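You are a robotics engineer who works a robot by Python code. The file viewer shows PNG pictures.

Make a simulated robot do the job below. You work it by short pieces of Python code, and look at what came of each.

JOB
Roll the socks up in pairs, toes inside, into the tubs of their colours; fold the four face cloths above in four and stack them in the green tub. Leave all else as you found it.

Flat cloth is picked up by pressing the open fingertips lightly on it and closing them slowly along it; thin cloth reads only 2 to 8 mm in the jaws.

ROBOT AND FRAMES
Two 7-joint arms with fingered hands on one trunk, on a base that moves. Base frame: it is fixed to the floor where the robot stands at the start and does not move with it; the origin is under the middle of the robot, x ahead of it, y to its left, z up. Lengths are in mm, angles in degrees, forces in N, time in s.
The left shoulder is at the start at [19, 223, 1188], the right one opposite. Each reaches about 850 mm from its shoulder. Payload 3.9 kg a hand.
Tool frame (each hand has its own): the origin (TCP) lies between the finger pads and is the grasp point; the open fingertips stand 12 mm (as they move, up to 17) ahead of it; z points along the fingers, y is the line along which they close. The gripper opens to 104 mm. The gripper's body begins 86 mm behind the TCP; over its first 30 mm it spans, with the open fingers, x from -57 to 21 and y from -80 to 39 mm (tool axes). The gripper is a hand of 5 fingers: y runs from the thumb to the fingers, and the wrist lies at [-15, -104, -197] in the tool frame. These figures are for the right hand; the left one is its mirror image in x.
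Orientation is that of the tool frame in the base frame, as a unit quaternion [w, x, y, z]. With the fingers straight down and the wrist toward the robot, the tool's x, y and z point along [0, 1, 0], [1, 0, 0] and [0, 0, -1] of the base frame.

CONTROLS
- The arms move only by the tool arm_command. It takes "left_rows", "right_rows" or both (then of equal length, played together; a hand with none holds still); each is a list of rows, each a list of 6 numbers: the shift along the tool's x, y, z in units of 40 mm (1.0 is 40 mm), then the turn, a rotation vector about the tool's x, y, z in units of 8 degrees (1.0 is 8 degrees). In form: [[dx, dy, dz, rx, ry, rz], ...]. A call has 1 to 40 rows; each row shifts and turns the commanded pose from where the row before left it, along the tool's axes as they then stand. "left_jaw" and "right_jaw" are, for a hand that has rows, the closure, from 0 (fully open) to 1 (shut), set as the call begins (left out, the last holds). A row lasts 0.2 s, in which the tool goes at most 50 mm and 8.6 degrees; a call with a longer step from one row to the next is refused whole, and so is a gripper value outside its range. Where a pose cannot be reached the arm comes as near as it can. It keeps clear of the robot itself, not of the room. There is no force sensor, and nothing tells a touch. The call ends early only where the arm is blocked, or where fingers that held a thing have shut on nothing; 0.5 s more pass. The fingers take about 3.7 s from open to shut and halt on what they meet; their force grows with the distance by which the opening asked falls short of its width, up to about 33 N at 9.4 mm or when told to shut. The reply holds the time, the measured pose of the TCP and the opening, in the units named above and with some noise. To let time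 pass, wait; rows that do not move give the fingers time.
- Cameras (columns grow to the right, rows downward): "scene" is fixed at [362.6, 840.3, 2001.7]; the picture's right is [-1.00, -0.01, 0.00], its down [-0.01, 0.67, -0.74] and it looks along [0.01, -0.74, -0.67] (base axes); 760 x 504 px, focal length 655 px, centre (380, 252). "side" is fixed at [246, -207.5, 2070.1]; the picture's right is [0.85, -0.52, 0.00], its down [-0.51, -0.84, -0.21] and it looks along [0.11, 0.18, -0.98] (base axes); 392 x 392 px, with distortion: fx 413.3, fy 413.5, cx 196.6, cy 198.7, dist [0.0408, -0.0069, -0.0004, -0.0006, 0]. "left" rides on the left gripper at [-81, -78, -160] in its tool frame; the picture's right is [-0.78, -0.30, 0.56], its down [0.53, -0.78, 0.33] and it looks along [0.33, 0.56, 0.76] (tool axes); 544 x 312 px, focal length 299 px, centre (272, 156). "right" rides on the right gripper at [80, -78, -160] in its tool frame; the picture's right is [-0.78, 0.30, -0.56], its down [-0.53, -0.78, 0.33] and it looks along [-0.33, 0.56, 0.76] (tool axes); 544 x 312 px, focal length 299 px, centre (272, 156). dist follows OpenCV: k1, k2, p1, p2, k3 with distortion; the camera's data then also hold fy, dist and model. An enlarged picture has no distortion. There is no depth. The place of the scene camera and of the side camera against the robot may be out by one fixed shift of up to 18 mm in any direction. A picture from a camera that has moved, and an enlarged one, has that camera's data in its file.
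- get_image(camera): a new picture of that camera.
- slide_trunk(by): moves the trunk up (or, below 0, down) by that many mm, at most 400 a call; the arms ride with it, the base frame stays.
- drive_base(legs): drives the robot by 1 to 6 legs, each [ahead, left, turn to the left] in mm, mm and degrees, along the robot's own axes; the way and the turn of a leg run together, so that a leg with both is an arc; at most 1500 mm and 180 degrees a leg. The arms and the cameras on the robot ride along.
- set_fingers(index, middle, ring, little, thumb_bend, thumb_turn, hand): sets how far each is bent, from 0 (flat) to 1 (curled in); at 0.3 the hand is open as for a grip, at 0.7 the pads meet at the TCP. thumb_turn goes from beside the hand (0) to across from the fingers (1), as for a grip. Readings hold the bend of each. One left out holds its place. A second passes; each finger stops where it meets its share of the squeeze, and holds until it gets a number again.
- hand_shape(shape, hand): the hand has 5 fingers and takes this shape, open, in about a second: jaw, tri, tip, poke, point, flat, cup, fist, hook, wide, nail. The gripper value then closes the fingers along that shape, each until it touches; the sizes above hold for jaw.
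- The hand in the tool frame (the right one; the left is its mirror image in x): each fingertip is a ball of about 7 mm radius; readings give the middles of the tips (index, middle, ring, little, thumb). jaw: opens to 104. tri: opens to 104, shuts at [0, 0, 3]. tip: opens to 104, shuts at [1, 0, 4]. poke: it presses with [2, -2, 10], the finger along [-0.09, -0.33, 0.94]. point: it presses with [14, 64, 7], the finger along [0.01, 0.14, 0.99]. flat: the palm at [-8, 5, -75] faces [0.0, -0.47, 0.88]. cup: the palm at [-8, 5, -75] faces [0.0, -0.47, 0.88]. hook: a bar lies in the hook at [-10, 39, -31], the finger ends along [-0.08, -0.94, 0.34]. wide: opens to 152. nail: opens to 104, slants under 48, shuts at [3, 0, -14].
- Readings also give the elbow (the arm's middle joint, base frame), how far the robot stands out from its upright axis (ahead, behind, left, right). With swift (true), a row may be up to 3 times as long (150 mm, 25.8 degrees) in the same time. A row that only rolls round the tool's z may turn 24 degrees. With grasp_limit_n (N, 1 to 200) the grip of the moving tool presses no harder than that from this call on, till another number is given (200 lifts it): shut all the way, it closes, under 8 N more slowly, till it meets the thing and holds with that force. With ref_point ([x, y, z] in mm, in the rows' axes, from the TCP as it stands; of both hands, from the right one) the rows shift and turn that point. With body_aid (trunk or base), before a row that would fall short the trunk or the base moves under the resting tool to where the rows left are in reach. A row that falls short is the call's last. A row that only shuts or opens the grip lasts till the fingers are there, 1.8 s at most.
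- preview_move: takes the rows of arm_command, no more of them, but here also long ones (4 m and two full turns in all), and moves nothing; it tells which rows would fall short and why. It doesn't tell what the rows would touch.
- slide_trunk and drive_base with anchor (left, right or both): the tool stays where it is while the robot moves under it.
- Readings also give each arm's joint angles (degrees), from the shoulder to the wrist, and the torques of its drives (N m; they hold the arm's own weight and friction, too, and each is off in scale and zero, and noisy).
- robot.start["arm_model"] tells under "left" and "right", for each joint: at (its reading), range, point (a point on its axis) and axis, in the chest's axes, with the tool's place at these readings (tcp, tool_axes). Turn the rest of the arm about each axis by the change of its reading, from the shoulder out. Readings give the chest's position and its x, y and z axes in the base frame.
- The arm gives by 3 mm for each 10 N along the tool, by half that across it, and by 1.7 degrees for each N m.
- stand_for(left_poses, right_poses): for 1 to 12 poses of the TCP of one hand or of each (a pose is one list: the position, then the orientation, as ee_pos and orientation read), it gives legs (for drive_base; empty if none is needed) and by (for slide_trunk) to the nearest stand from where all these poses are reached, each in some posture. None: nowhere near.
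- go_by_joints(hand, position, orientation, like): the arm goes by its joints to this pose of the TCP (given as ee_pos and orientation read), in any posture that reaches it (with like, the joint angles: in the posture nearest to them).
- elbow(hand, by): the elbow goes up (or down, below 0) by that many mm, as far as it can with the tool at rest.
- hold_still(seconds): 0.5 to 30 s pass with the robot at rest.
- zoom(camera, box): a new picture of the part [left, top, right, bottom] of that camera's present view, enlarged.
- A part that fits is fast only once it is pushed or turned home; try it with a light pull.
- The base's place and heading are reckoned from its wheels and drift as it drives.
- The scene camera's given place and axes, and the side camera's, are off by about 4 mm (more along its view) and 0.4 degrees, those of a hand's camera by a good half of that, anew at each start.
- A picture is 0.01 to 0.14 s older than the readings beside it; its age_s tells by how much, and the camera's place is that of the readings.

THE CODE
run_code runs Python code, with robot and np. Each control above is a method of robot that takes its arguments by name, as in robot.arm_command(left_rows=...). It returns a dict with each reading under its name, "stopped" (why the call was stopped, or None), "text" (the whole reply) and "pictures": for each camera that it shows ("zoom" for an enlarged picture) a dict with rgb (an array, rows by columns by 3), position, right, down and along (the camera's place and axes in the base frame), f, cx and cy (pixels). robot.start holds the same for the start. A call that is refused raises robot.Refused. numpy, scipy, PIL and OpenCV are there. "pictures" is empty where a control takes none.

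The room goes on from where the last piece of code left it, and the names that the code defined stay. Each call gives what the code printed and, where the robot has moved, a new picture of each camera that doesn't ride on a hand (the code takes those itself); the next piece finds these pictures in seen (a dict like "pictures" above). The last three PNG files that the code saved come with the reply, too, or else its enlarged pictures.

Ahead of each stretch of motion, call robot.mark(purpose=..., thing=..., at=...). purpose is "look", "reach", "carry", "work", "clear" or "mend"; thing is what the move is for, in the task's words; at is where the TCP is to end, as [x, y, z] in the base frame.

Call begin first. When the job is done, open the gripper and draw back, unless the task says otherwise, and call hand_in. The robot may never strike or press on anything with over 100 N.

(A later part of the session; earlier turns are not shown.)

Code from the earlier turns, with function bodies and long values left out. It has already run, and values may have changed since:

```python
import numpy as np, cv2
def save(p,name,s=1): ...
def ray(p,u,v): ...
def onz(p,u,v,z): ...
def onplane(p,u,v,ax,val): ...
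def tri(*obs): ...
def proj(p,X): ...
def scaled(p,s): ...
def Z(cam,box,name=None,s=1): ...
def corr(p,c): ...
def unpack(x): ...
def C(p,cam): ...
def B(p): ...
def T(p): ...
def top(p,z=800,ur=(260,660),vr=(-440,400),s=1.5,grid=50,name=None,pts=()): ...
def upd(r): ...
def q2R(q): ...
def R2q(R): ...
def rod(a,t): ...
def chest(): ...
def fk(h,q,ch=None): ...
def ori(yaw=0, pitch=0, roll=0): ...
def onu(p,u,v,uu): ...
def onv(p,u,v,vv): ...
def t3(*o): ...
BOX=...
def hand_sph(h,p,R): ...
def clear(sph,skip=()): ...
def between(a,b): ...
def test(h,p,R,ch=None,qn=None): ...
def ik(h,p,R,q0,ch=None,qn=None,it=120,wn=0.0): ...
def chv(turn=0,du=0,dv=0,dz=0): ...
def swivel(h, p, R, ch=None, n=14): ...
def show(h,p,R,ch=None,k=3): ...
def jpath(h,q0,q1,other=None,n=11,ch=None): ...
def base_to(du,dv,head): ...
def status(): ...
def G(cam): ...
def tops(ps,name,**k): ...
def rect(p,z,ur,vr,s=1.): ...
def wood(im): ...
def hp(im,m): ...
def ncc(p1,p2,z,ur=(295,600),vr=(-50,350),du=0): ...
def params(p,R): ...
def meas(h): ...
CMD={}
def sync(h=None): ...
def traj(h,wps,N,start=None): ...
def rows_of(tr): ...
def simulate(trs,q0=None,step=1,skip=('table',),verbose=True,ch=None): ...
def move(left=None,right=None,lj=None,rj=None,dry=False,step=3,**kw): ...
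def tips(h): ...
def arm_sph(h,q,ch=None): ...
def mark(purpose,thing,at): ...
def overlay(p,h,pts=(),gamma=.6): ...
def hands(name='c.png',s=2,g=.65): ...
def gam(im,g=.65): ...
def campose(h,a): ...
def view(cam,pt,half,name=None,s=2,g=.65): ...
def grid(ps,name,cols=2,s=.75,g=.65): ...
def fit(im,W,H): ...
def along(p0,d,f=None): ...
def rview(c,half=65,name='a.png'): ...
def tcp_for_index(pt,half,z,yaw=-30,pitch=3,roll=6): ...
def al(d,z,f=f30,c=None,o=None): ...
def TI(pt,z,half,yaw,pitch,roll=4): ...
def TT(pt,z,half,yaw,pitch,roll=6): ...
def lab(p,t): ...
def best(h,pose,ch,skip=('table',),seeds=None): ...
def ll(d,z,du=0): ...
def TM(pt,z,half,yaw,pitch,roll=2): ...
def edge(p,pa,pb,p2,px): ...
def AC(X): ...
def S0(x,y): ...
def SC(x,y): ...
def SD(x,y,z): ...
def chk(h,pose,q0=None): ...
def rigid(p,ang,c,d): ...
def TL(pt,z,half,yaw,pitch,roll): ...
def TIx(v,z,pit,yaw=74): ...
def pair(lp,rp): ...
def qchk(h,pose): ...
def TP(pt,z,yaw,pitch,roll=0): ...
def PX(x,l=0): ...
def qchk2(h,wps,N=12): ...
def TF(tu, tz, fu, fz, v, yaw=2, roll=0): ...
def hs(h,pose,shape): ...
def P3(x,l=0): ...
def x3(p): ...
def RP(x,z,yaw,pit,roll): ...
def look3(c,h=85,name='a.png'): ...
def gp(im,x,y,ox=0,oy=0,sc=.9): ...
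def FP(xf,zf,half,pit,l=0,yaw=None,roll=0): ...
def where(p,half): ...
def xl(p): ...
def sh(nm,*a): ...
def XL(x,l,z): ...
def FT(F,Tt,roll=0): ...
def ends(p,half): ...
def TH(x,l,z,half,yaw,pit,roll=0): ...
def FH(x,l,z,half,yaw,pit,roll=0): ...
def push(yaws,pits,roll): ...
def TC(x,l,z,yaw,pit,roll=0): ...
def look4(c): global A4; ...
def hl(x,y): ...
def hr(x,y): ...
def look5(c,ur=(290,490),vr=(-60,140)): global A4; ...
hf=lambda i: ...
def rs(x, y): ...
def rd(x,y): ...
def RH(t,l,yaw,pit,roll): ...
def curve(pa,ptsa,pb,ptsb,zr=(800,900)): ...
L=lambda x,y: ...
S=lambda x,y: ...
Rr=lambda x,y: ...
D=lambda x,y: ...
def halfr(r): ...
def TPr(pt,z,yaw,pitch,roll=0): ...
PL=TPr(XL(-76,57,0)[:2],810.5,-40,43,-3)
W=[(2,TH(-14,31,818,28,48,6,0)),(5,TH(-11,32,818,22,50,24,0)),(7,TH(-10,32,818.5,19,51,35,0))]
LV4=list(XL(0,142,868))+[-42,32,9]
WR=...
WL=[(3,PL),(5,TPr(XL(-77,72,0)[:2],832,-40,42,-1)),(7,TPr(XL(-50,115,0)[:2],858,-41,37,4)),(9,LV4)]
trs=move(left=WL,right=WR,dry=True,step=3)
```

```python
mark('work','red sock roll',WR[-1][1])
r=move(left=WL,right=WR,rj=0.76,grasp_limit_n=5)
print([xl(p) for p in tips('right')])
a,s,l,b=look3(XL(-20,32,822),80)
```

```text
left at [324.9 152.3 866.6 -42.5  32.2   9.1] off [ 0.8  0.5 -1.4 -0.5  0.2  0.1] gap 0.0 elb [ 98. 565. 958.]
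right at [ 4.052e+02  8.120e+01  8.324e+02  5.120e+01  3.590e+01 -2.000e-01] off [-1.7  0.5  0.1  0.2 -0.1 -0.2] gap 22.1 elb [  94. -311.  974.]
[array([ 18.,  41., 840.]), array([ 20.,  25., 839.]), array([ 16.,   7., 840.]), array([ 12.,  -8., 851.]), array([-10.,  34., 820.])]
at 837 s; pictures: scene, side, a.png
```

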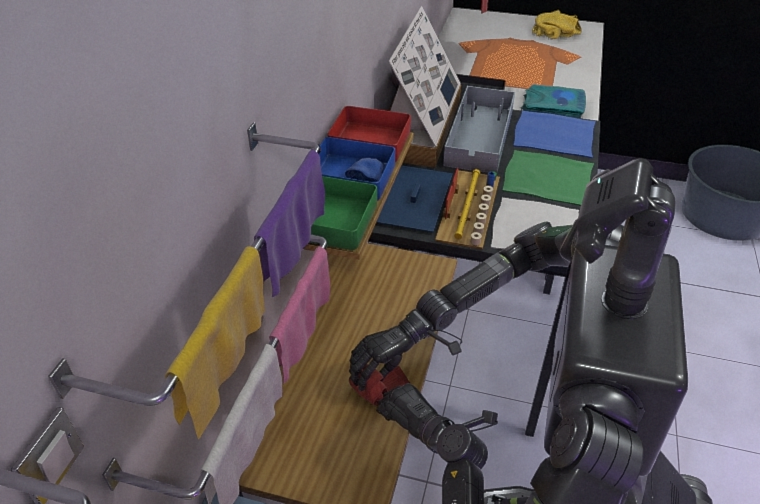

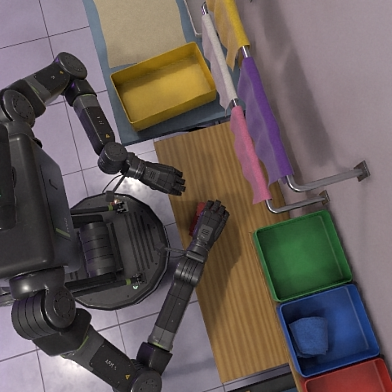

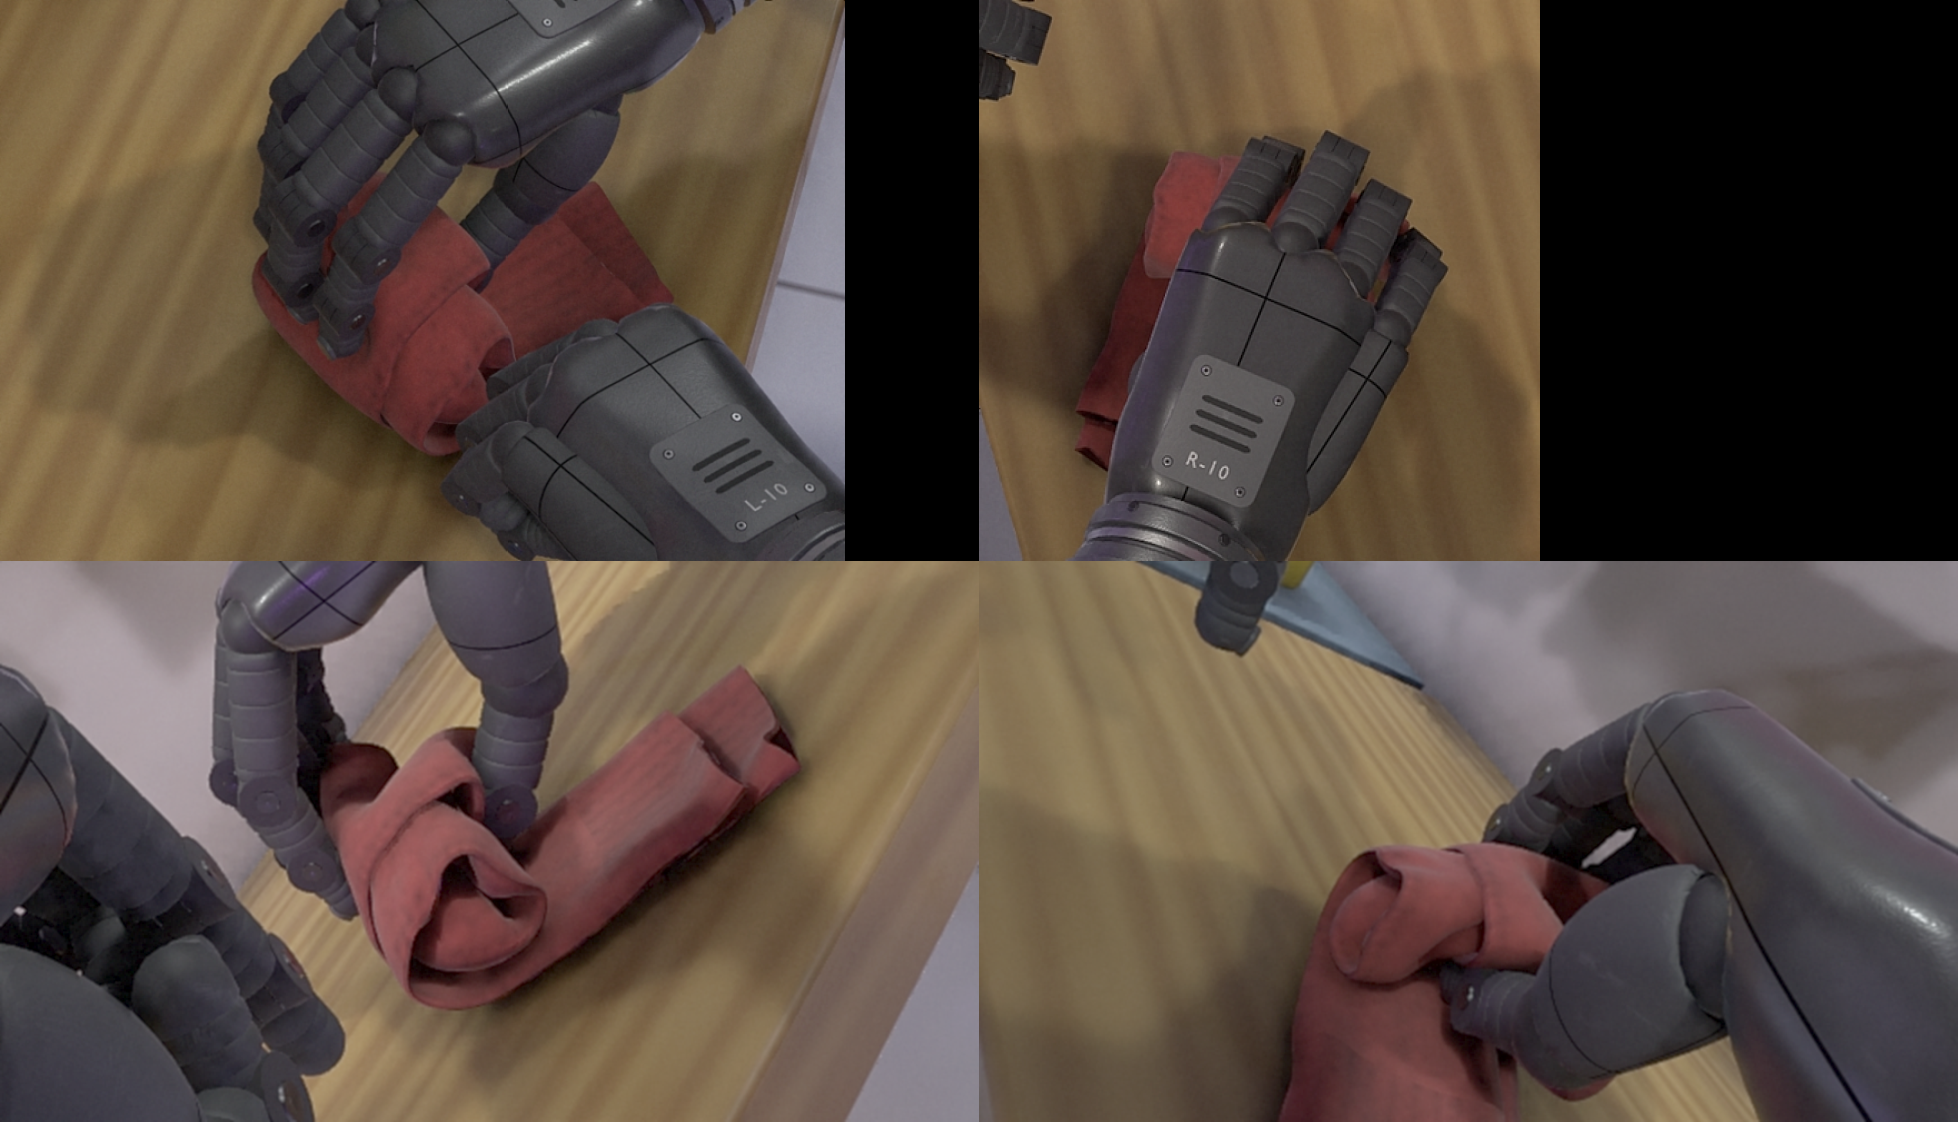

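```python
hf=lambda r:min(38.5,18+2.8*max(0,r-0.7))
sp=[(1,20,840.5,29),(2,19,840.5,21),(3,17,840.5,15),(5,12,840,10),(8,0,839,8),(11,-25,838,8),(14,-52,836.5,7),(15,-58,836,7)]
WR=[(r_,FH(x,35,z,hf(r_),50,p)) for r_,x,z,p in sp]
for r_,p in WR: print(r_,ends(p,hf(r_)))
trs=move(right=WR,dry=True,step=3)
print([between(hs('left',CMD['left'],'poke'),hs('right',trs['right'][i],'open')) for i in range(0,16,3)])
```

```text
1 [array([ 20.,  35., 840.]), array([-13.,  33., 822.])]
2 [array([ 19.,  35., 840.]), array([-21.,  33., 825.])]
3 [array([ 17.,  35., 840.]), array([-30.,  33., 828.])]
5 [array([ 12.,  35., 840.]), array([-47.,  32., 830.])]
8 [array([  0.,  35., 839.]), array([-76.,  31., 828.])]
11 [array([-25.,  35., 838.]), array([-101.,   31.,  827.])]
14 [array([-52.,  35., 836.]), array([-128.,   31.,  827.])]
15 [array([-58.,  35., 836.]), array([-134.,   31.,  827.])]
max step 9.5 8.0
 0 r [ 27  46 -57 109  42 -11   4] e0 [(118, 'lowcloth', 'kn'), (141, 'rtable', 'elb')] | (53, 'fm', 'kn')
 3 r [ 35  43 -56 114  43 -44   9] e0 [(104, 'lowcloth', 'palm'), (109, 'shelf', 'wrist')] | (48, 'fm', 'kn')
 6 r [ 37  43 -57 116  46 -51  10] e0 [(102, 'shelf', 'wrist'), (104, 'lowcloth', 'palm')] | (48, 'fm', 'kn')
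 9 r [ 36  47 -56 118  46 -51  10] e0 [(114, 'shelf', 'wrist'), (117, 'lowcloth', 'palm')] | (53, 'fm', 'kn')
12 r [ 33  52 -56 122  47 -49  11] e0 [(130, 'lowcloth', 'kn'), (130, 'shelf', 'wrist')] | (65, 'fm', 'kn')
15 r [ 31  56 -55 124  47 -48  11] e0 [(143, 'lowcloth', 'kn'), (143, 'shelf', 'heel')] | (79, 'fm', 'fm')
every row is in reach
right fingertips at the last pose, as now bent (base frame): [[337.0, -67.0, 834.0], [346.0, -81.0, 833.0], [352.0, -98.0, 836.0], [361.0, -110.0, 848.0], [312.0, -92.0, 830.0]]
[(68, 'pip', 'kn'), (64, 'pip', 'kn'), (64, 'pip', 'kn'), (68, 'pip', 'kn'), (78, 'pip', 'kn'), (88, 'dip', 'pip')]
at 837 s; pictures: scene, side
```

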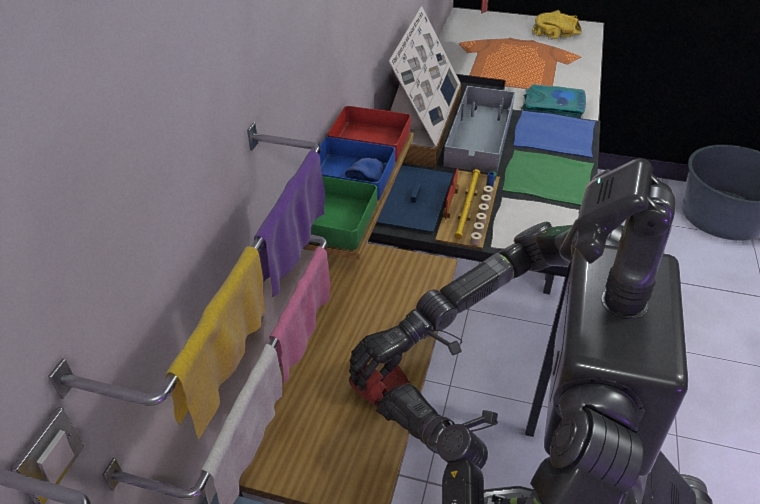

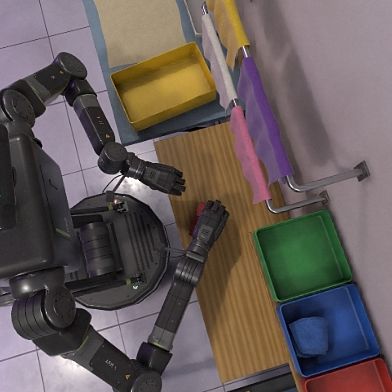

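```python
sp=[(1,20,840.5,29),(2,19,840,21.5),(3,17,839.5,15),(5,12,838.5,9.5),(8,-1,837,7),(10,-16,836,7)]
WR=[(r_,FH(x,35,z,hf(r_),50,p)) for r_,x,z,p in sp]
mark('work','red sock roll',WR[-1][1])
r=move(right=WR,rj=0.40)
print([xl(p) for p in tips('right')])
a,s,l,b=look3(XL(-35,32,822),80)
```

```text
right at [364.8  38.1 834.5  50.2   7.1  -0. ] off [-1.9  0.5 -0.1  0.2  0.1 -0. ] gap 61.9 elb [ 126. -321. 1004.]
[array([-17.,  43., 835.]), array([-16.,  27., 835.]), array([-17.,   8., 839.]), array([-14.,  -5., 851.]), array([-94.,  32., 826.])]
at 839 s; pictures: scene, side, a.png
```

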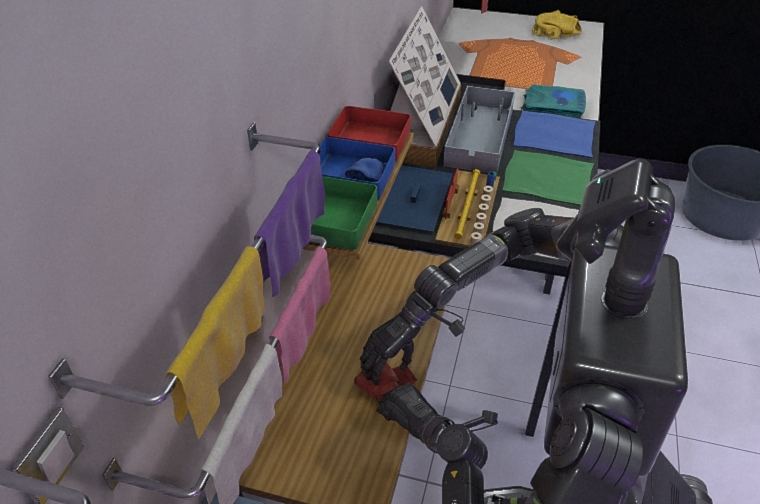

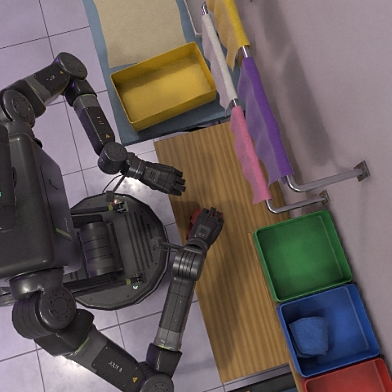

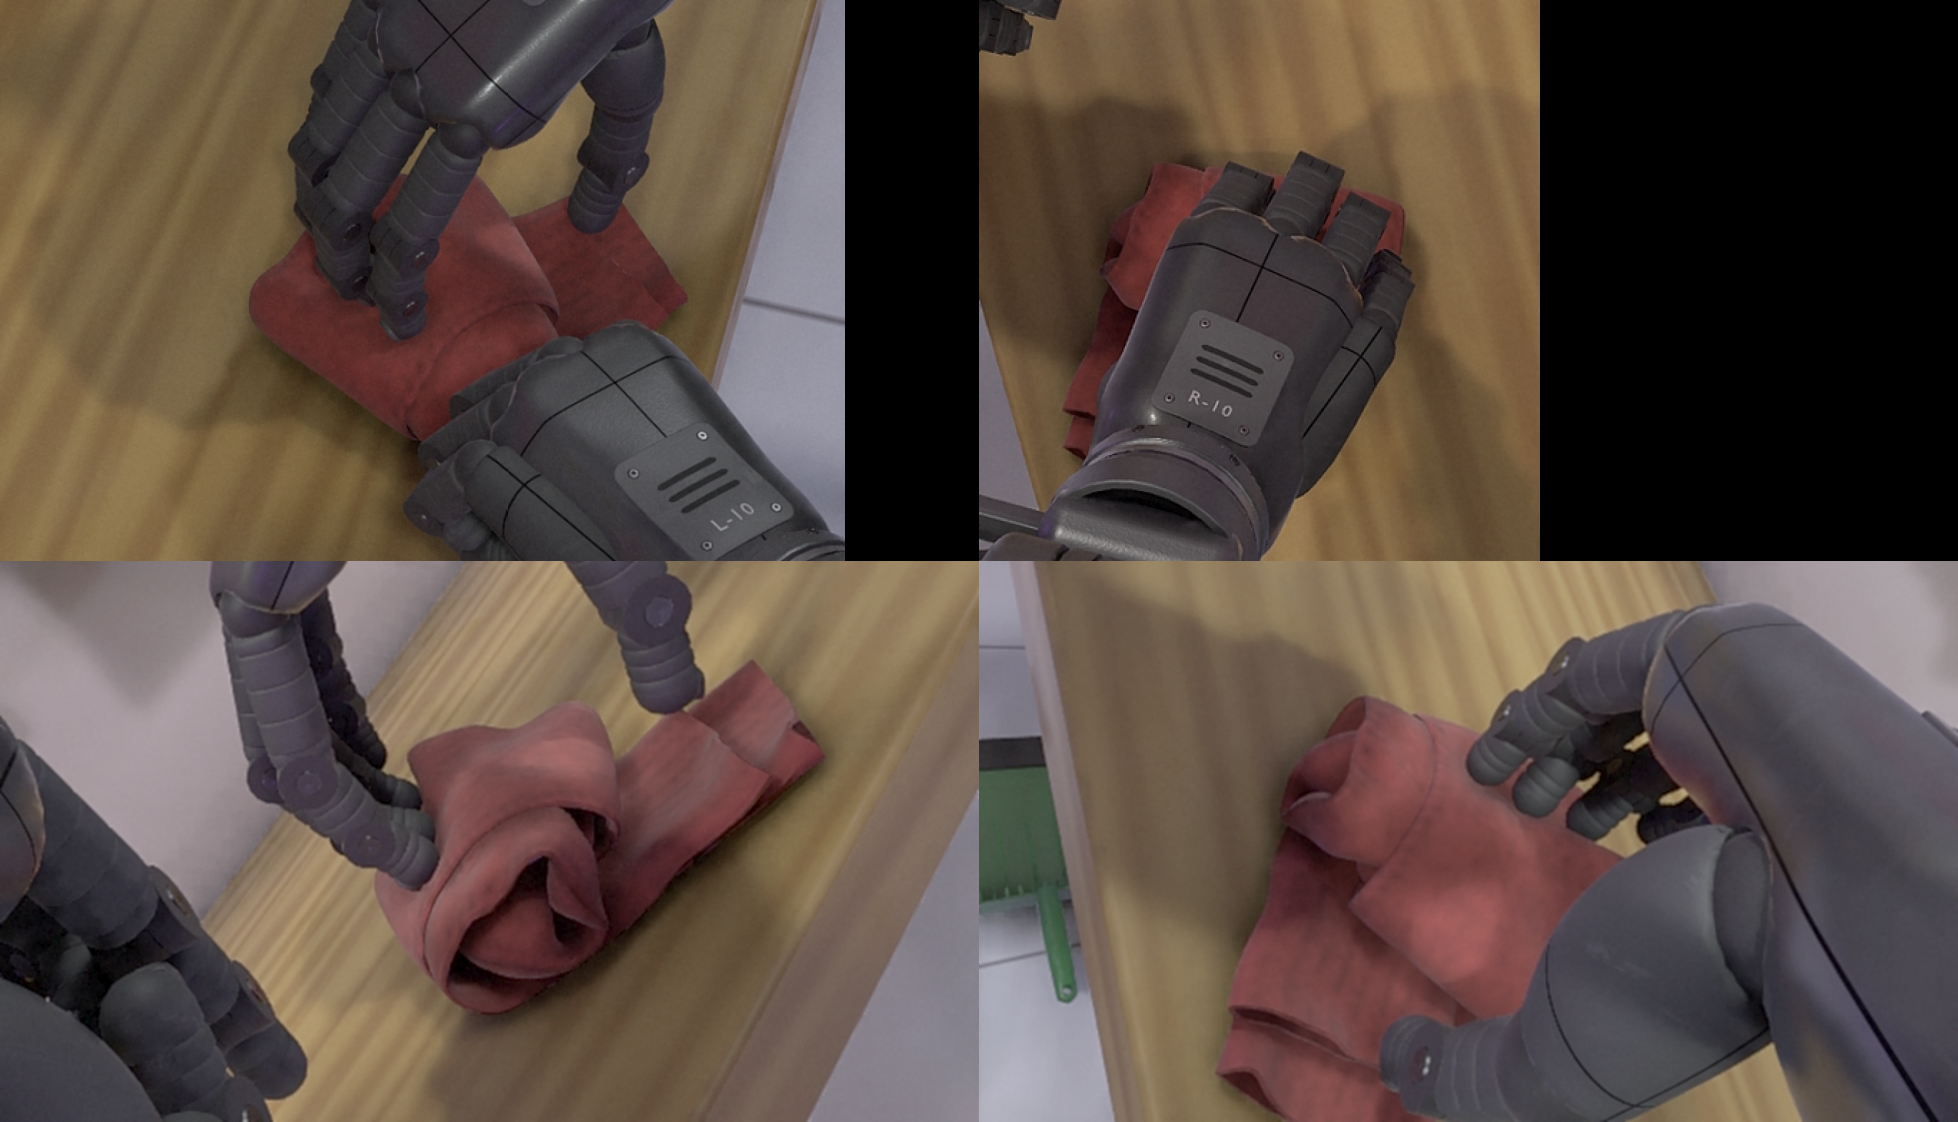

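```python
sh('cuffA near',S(686,298),L(825,757),Rr(1218,1073))
sh('cuffA far',S(622,204),L(752,660))
sh('cuffB near',L(768,780),Rr(1229,1010))
sh('A front near',S(557,315),L(617,828),Rr(1352,908))
sh('fold B near',L(465,1005),Rr(1362,697),D(1156,166))
sh('fold A near',S(415,435),Rr(1420,716),D(1205,170))
sh('fold far',S(252,295),D(1403,208))
print('A front far',[xl(T(onz(*S(470,172),z))) for z in (825,835,845)])
```

```text
cuffA near [304.  17. 803.] [-112.   65.  803.] [3.5, 1.9, 1.9]
cuffA far [328.  -4. 817.] [-111.   33.  817.] [3.8, 3.8]
cuffB near [309.  28. 811.] [-101.   69.  811.] [0.7, 0.7]
A front near [341.  44. 815.] [-67.  56. 815.] [3.3, 1.5, 2.1]
fold B near [360. 100. 817.] [-13.  80. 817.] [2.5, 3.5, 1.3]
fold A near [376.  97. 814.] [ -5.  67. 814.] [7.2, 7.8, 2.2]
fold far [436.  64. 812.] [ 12.   0. 812.] [0.2, 0.2]
A front far [array([-69.,   3., 825.]), array([-65.,  10., 835.]), array([-60.,  17., 845.])]
at 839 s; pictures: none, as the robot has not moved
```

```python
hf=lambda r:min(57.5,38+2.8*max(0,r-0.7))
sp=[(1,-94,826,13,50),(2,-98,827,19,49),(4,-96,828,17,47),(6,-92,828,14,45),(8,-89,827,9,44),(10,-88,824,0,43),(12,-88,822,-5,43)]
WR=[(r_,TH(x,32+r_*0.6,z,hf(r_),y,p)) for r_,x,z,p,y in sp]
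for r_,p in WR: print(r_,ends(p,hf(r_)))
trs=move(right=WR,dry=True,step=3)
print([between(hs('left',CMD['left'],'poke'),hs('right',trs['right'][i],'open')) for i in range(0,13,3)])
```

```text
1 [array([-18.,  37., 843.]), array([-94.,  33., 826.])]
2 [array([-19.,  36., 854.]), array([-98.,  33., 827.])]
4 [array([ -6.,  34., 856.]), array([-96.,  34., 828.])]
6 [array([ 11.,  32., 853.]), array([-92.,  36., 828.])]
8 [array([ 24.,  31., 845.]), array([-89.,  37., 827.])]
10 [array([ 27.,  30., 824.]), array([-88.,  38., 824.])]
12 [array([ 26.,  31., 812.]), array([-88.,  39., 822.])]
max step 6.4 6.1
 0 r [ 36  48 -58 119  47 -51  11] e0 [(117, 'shelf', 'wrist'), (122, 'lowcloth', 'palm')] | (56, 'fm', 'kn')
 3 r [ 27  53 -53 122  39 -37  14] e0 [(123, 'lowcloth', 'kn'), (140, 'shelf', 'heel')] | (62, 'fm', 'kn')
 6 r [ 30  47 -53 121  37 -47  18] e0 [(115, 'lowcloth', 'kn'), (128, 'shelf', 'heel')] | (53, 'fm', 'kn')
 9 r [ 36  41 -56 117  39 -60  19] e0 [(107, 'shelf', 'wrist'), (110, 'lowcloth', 'palm')] | (50, 'fm', 'kn')
12 r [ 41  36 -59 112  43 -70  19] e0 [(88, 'shelf', 'wrist'), (101, 'tubs', 'wrist')] | (52, 'fm', 'palm')
every row is in reach
right fingertips at the last pose, as now bent (base frame): [[412.0, -22.0, 813.0], [419.0, -38.0, 813.0], [428.0, -53.0, 817.0], [438.0, -63.0, 828.0], [346.0, -64.0, 820.0]]
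[(70, 'pip', 'kn'), (75, 'pip', 'kn'), (68, 'pip', 'kn'), (65, 'pip', 'kn'), (64, 'kn', 'cam')]
at 839 s; pictures: scene, side
```

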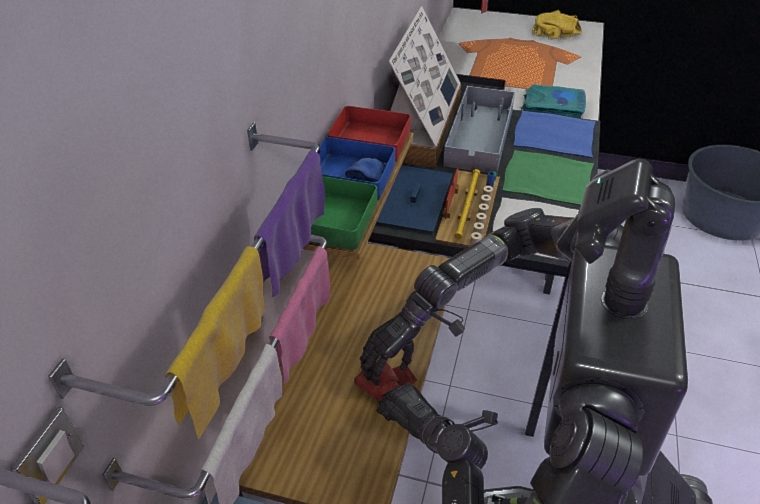

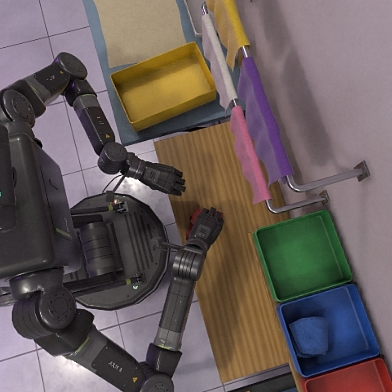

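```python
sp=[(1,-94,826,13,50),(2,-98,827,19,49),(4,-96,828,17,48),(6,-92,828,14,47),(8,-90,827,9,46),(10,-90,824,0,45),(12,-90,822,-5,45)]
WR=[(r_,TH(x,32+r_*0.6,z,hf(r_),y,p)) for r_,x,z,p,y in sp]
mark('reach','red sock roll',WR[-1][1])
r=move(right=WR,rj=0.03)
print([xl(p) for p in tips('right')])
a,s,l,b=look3(XL(-35,32,822),80)
```

```text
right at [ 3.769e+02  5.590e+01  8.195e+02  4.500e+01 -4.800e+00  3.000e-01] off [-1.8 -0.7 -0.7 -0.   0.2  0.3] gap 96.2 elb [ 168. -272.  986.]
[array([ 23.,  42., 812.]), array([ 22.,  25., 810.]), array([ 22.,   8., 815.]), array([ 21.,  -7., 834.]), array([-92.,  40., 822.])]
at 843 s; pictures: scene, side, a.png
```

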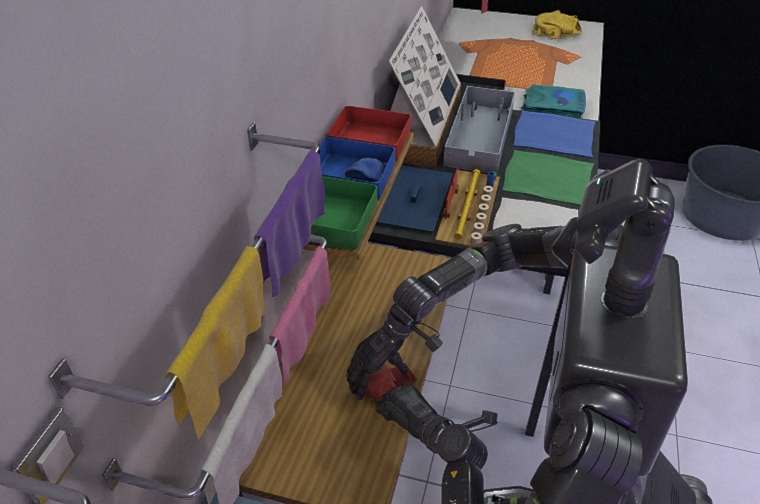

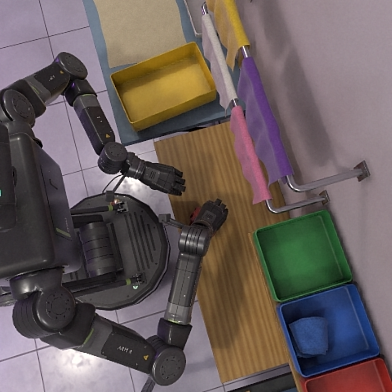

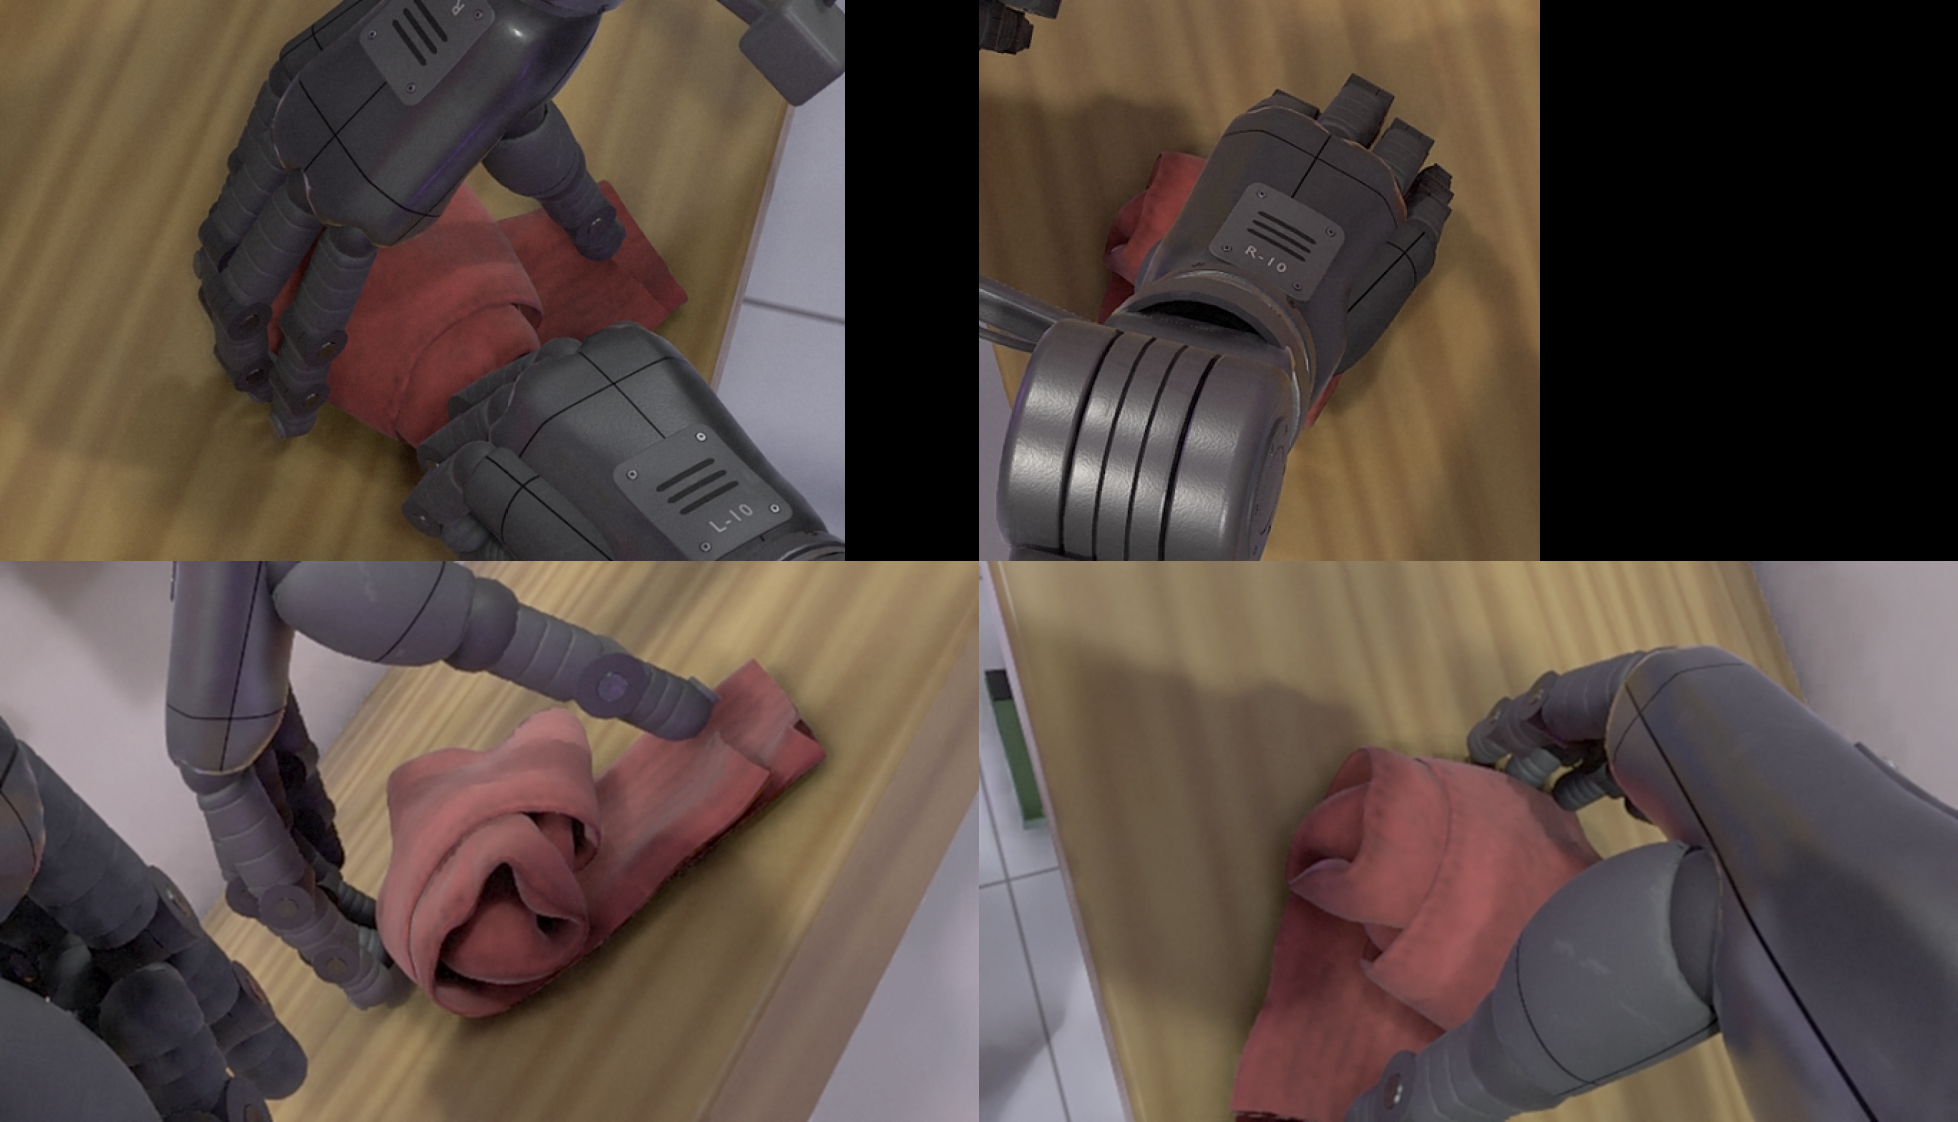

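```python
WR=[(6,TC(-29,38,820.5,45,-5,0)),(13,TC(-23,38,821,45,-4,0)),(19,TC(-21,38,825,45,-2,0)),(23,TC(-22,36,848,44,6,-2))]
mark('carry','red sock roll',WR[-1][1])
r=move(right=WR,rj=0.76,grasp_limit_n=5)
print([xl(p) for p in tips('right')])
a,s,l,b=look3(XL(-30,38,835),80)
```

```text
right at [384.4  62.6 848.   43.9   6.1  -1.8] off [-2.2 -0.9  0.  -0.1  0.1  0.2] gap 20.4 elb [ 148. -287.  983.]
[array([ -8.,  42., 845.]), array([ -7.,  25., 846.]), array([-15.,   8., 850.]), array([-16.,  -6., 863.]), array([-44.,  38., 842.])]
at 849 s; pictures: scene, side, a.png
```

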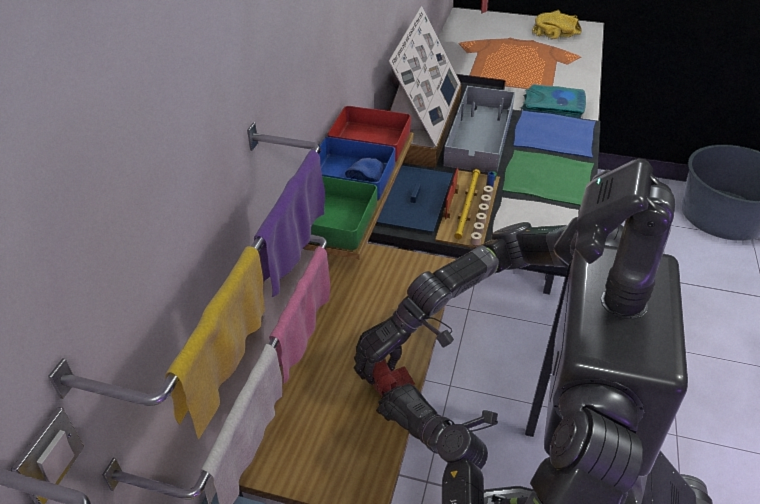

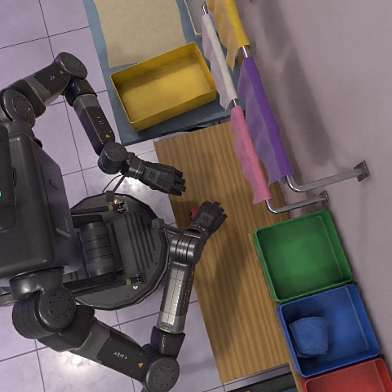

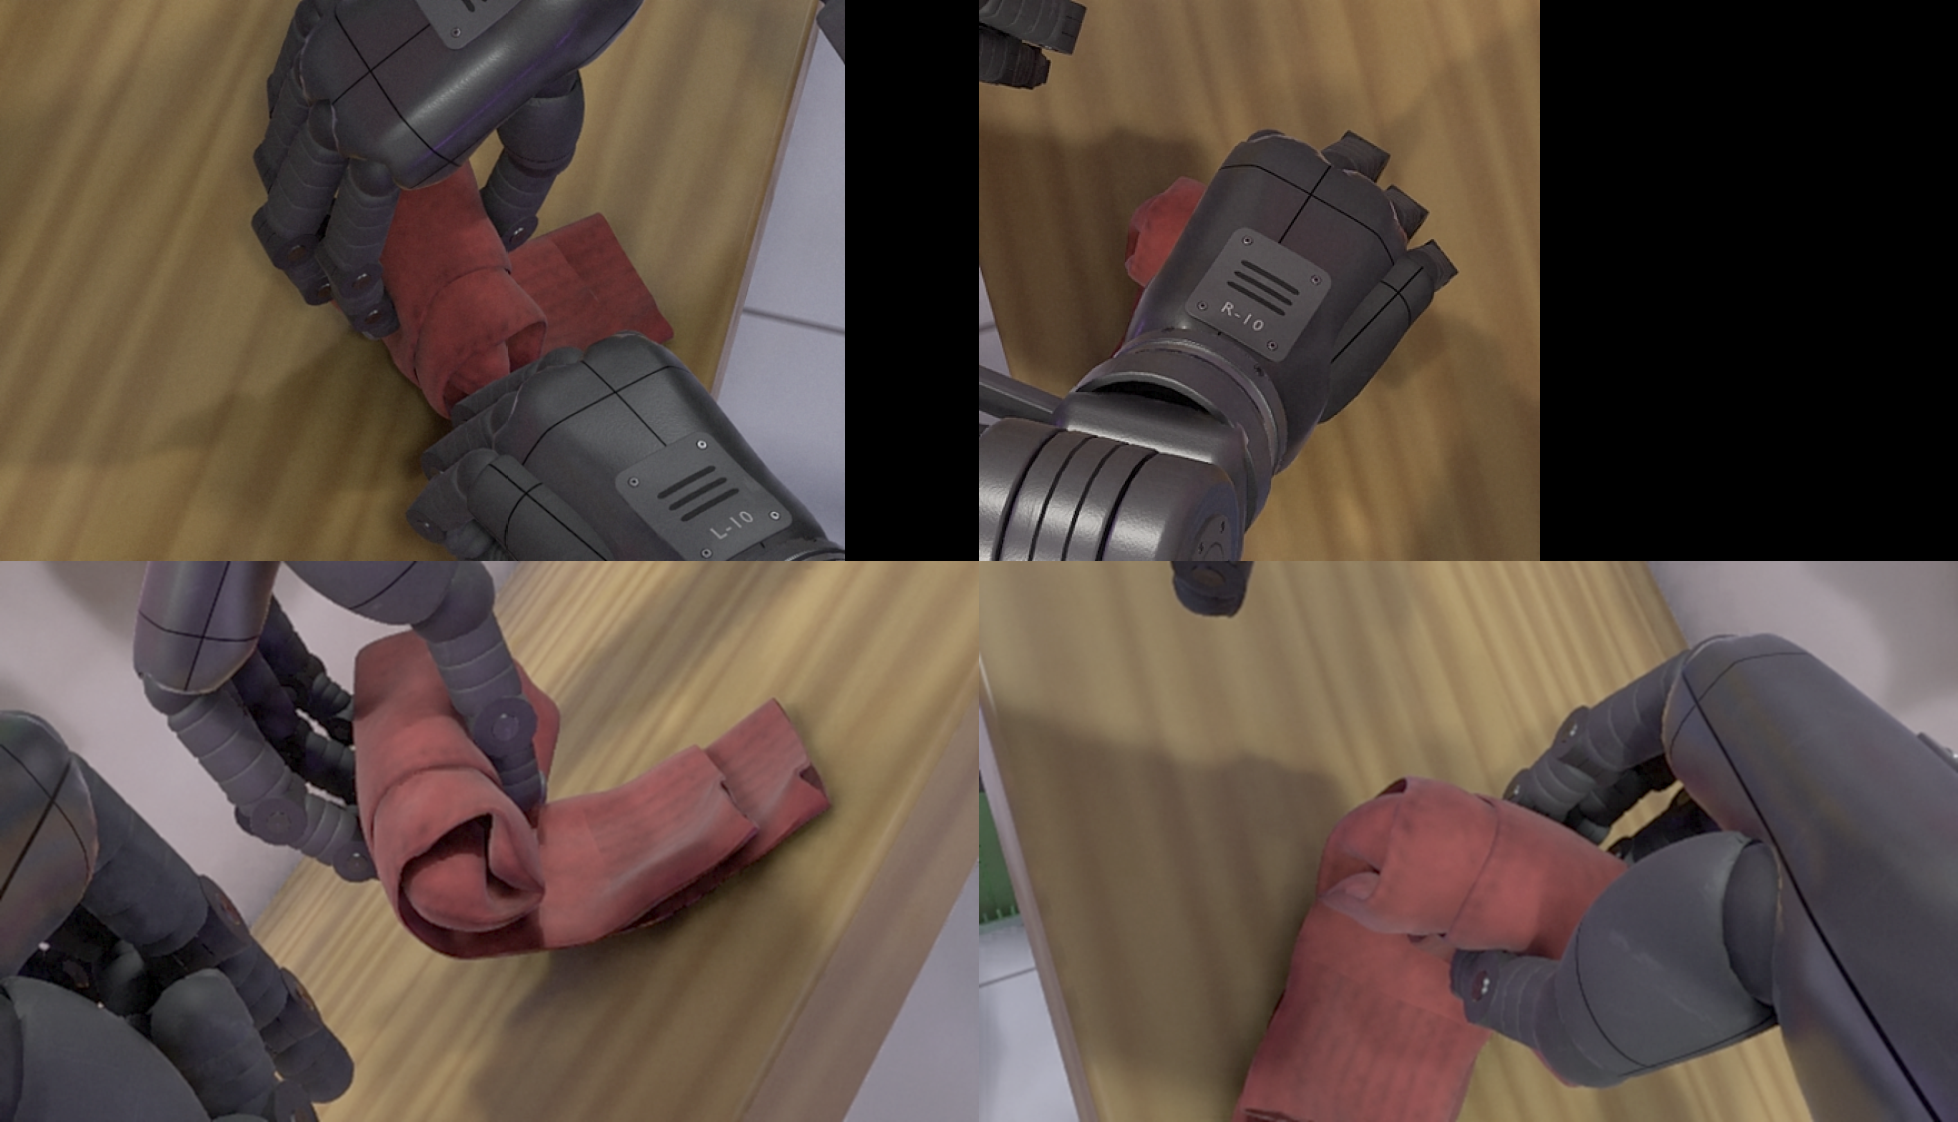

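```python
sh('cuffA near',S(672,333),L(830,806))
sh('cuffA far',S(598,213),L(776,698))
WR=[(5,[380,10,922,35,27,-11]),(9,[380,-45,958,27,22,-10]),(13,[376,-125,978,20,15,-9]),(18,[352,-285,1030,8,12,-8]),(23,[345,-392,1135,0,12,-8]),(28,[385,-438,1215,-4,15,-8]),(32,[440,-446,1222,-6,17,-6])]
trs=move(right=WR,dry=True,step=2)
print([k for k in BOX] if isinstance(BOX,dict) else BOX)
```

```text
cuffA near [304.  32. 806.] [-101.   75.  806.] [1.9, 1.9]
cuffA far [338.  -7. 809.] [-107.   24.  809.] [2.5, 2.5]
max step 37.4 7.3
 0 r [ 38  40 -56 119  37 -61  20] e0 [(100, 'lowcloth', 'kn'), (106, 'shelf', 'wrist')] | (43, 'fm', 'kn')
 2 r [ 33  44 -53 125  28 -57  25] e0 [(93, 'lowcloth', 'kn'), (114, 'shelf', 'palm')] | (50, 'fm', 'kn')
 4 r [ 23  50 -47 134  11 -53  34] e0 [(75, 'lowcloth', 'lit'), (95, 'shelf', 'kn')] | (83, 'fm', 'kn')
 6 r [ 22  53 -43 138   9 -56  38] e0 [(73, 'shelf', 'lit'), (75, 'lowcloth', 'lit')] | (116, 'fm', 'fm')
 8 r [ 24  57 -40 141  16 -62  39] e0 [(54, 'shelf', 'lit'), (68, 'bracket', 'lit')] | (147, 'fm', 'fm')
10 r [ 26  62 -36 141  24 -64  41] e0 [(43, 'shelf', 'lit'), (53, 'bracket', 'lit')] | (180, 'fm', 'fm')
12 r [ 27  69 -33 140  33 -64  41] e0 [(37, 'shelf', 'lit'), (52, 'bracket', 'lit')] | (217, 'fm', 'kn')
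14 r [ 24  82 -28 139  41 -56  44] e0 [(31, 'shelf', 'lit'), (49, 'tubs', 'lit')] | (265, 'kn', 'cam')
16 r [ 20 105 -29 135  47 -37  53] e0 [(34, 'shelf', 'lit'), (46, 'tubs', 'lit')] | (323, 'kn', 'cam')
18 r [ 22 119 -36 130  56 -23  51] e0 [(43, 'shelf', 'fm'), (49, 'tubs', 'lit')] | (381, 'kn', 'cam')
20 r [ 14 135 -37 124  75  -6  42] e0 [(51, 'shelf', 'fm'), (53, 'tubs', 'fm')] | (434, 'cam', 'up')
22 r [ 11 145 -40 116  10   9 114] e0 [(56, 'tubs', 'fm'), (76, 'shelf', 'fm')] | (432, 'cam', 'up')
24 r [ 14 145 -39 109  -9  16 134] e0 [(65, 'tubs', 'fm'), (107, 'shelf', 'fm')] | (433, 'cam', 'up')
26 r [ 12 145 -36 101 -11  22 139] e0 [(83, 'tubs', 'fm'), (137, 'shelf', 'fm')] | (433, 'cam', 'up')
28 r [  9 145 -33  95 -10  23 140] e0 [(96, 'tubs', 'fm'), (155, 'shelf', 'fm')] | (431, 'cam', 'up')
30 r [  3 143 -29  90  -9  23 142] e0 [(98, 'tubs', 'fm'), (158, 'shelf', 'thm')] | (428, 'cam', 'up')
32 r [ -1 142 -26  86  -8  24 143] e0 [(100, 'tubs', 'thm'), (143, 'wall', 'fm')] | (426, 'cam', 'up')
every row is in reach
right fingertips at the last pose, as now bent (base frame): [[321.0, -547.0, 1222.0], [316.0, -563.0, 1224.0], [302.0, -575.0, 1227.0], [295.0, -587.0, 1241.0], [287.0, -540.0, 1213.0]]
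['wall', 'table', 'shelf', 'tubs', 'lowcloth', 'lowrail', 'upcloth', 'uprail', 'ltable', 'rtable', 'tray', 'bracket']
at 849 s; pictures: scene, side
```

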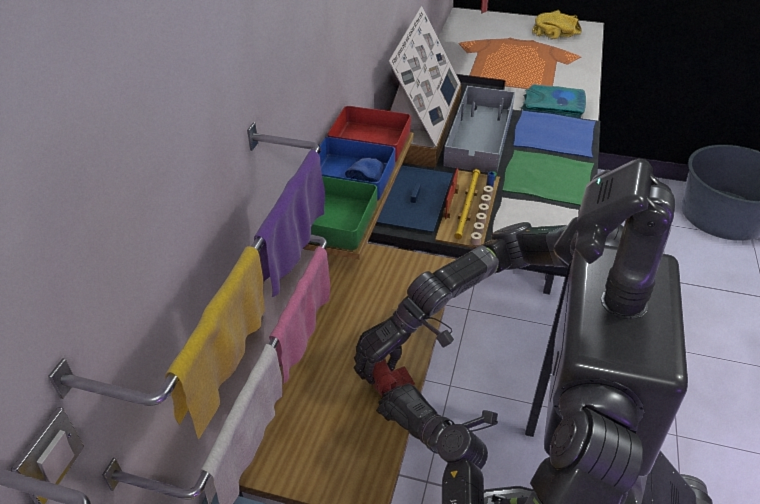

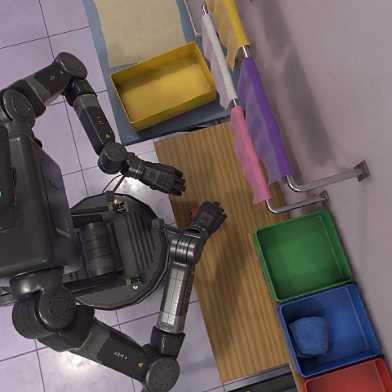

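```python
WR=[(5,[378,10,922,35,27,-11]),(9,[378,-45,958,27,22,-10]),(13,[372,-125,978,20,15,-9]),(18,[350,-285,1030,8,12,-8]),(23,[345,-392,1140,2,12,-8]),(28,[378,-440,1228,0,16,-9]),(32,[428,-448,1232,-2,18,-8])]
print(robot.preview_move(right_rows=rows_of(traj('right',WR,32)))['text'][:200])
mark('carry','red sock roll',WR[-1][1])
r=move(right=WR,rj=0.81,grasp_limit_n=5)
status()
a,s,l,b=look3(np.array([440,-448,1190]),100)
```

```text
every row is in reach
right fingertips at the last pose, as now bent (base frame): [[309.0, -544.0, 1232.0], [305.0, -560.0, 1235.0], [292.0, -573.0, 1239.0], [286.0, -585.0, 1253.0], [275.0, -540.0, 
right at [ 425.2 -448.1 1232.2   -2.    18.1   -8.1] off [-2.8 -0.1  0.2  0.   0.1 -0.1] gap 14.4 elb [  -5. -301. 1438.]
left tcp [324.  152.2 866.9] gap 0.0 q [ 26  42 -71 132 -21 -51  54] elb [ 97. 565. 959.] [(59, 'table', 'thm'), (70, 'tray', 'fore'), (97, 'ltable', 'elb')]
right tcp [ 425.2 -448.1 1232.2] gap 14.4 q [  4 141 -27  87 -10  25 139] elb [  -5. -301. 1438.] [(112, 'tubs', 'fm'), (160, 'wall', 'fm'), (164, 'shelf', 'thm')]
t 856.5 base [-31.3 136.6] -15.6 chest z 1189.3 stopped None
at 857 s; pictures: scene, side, a.png
```

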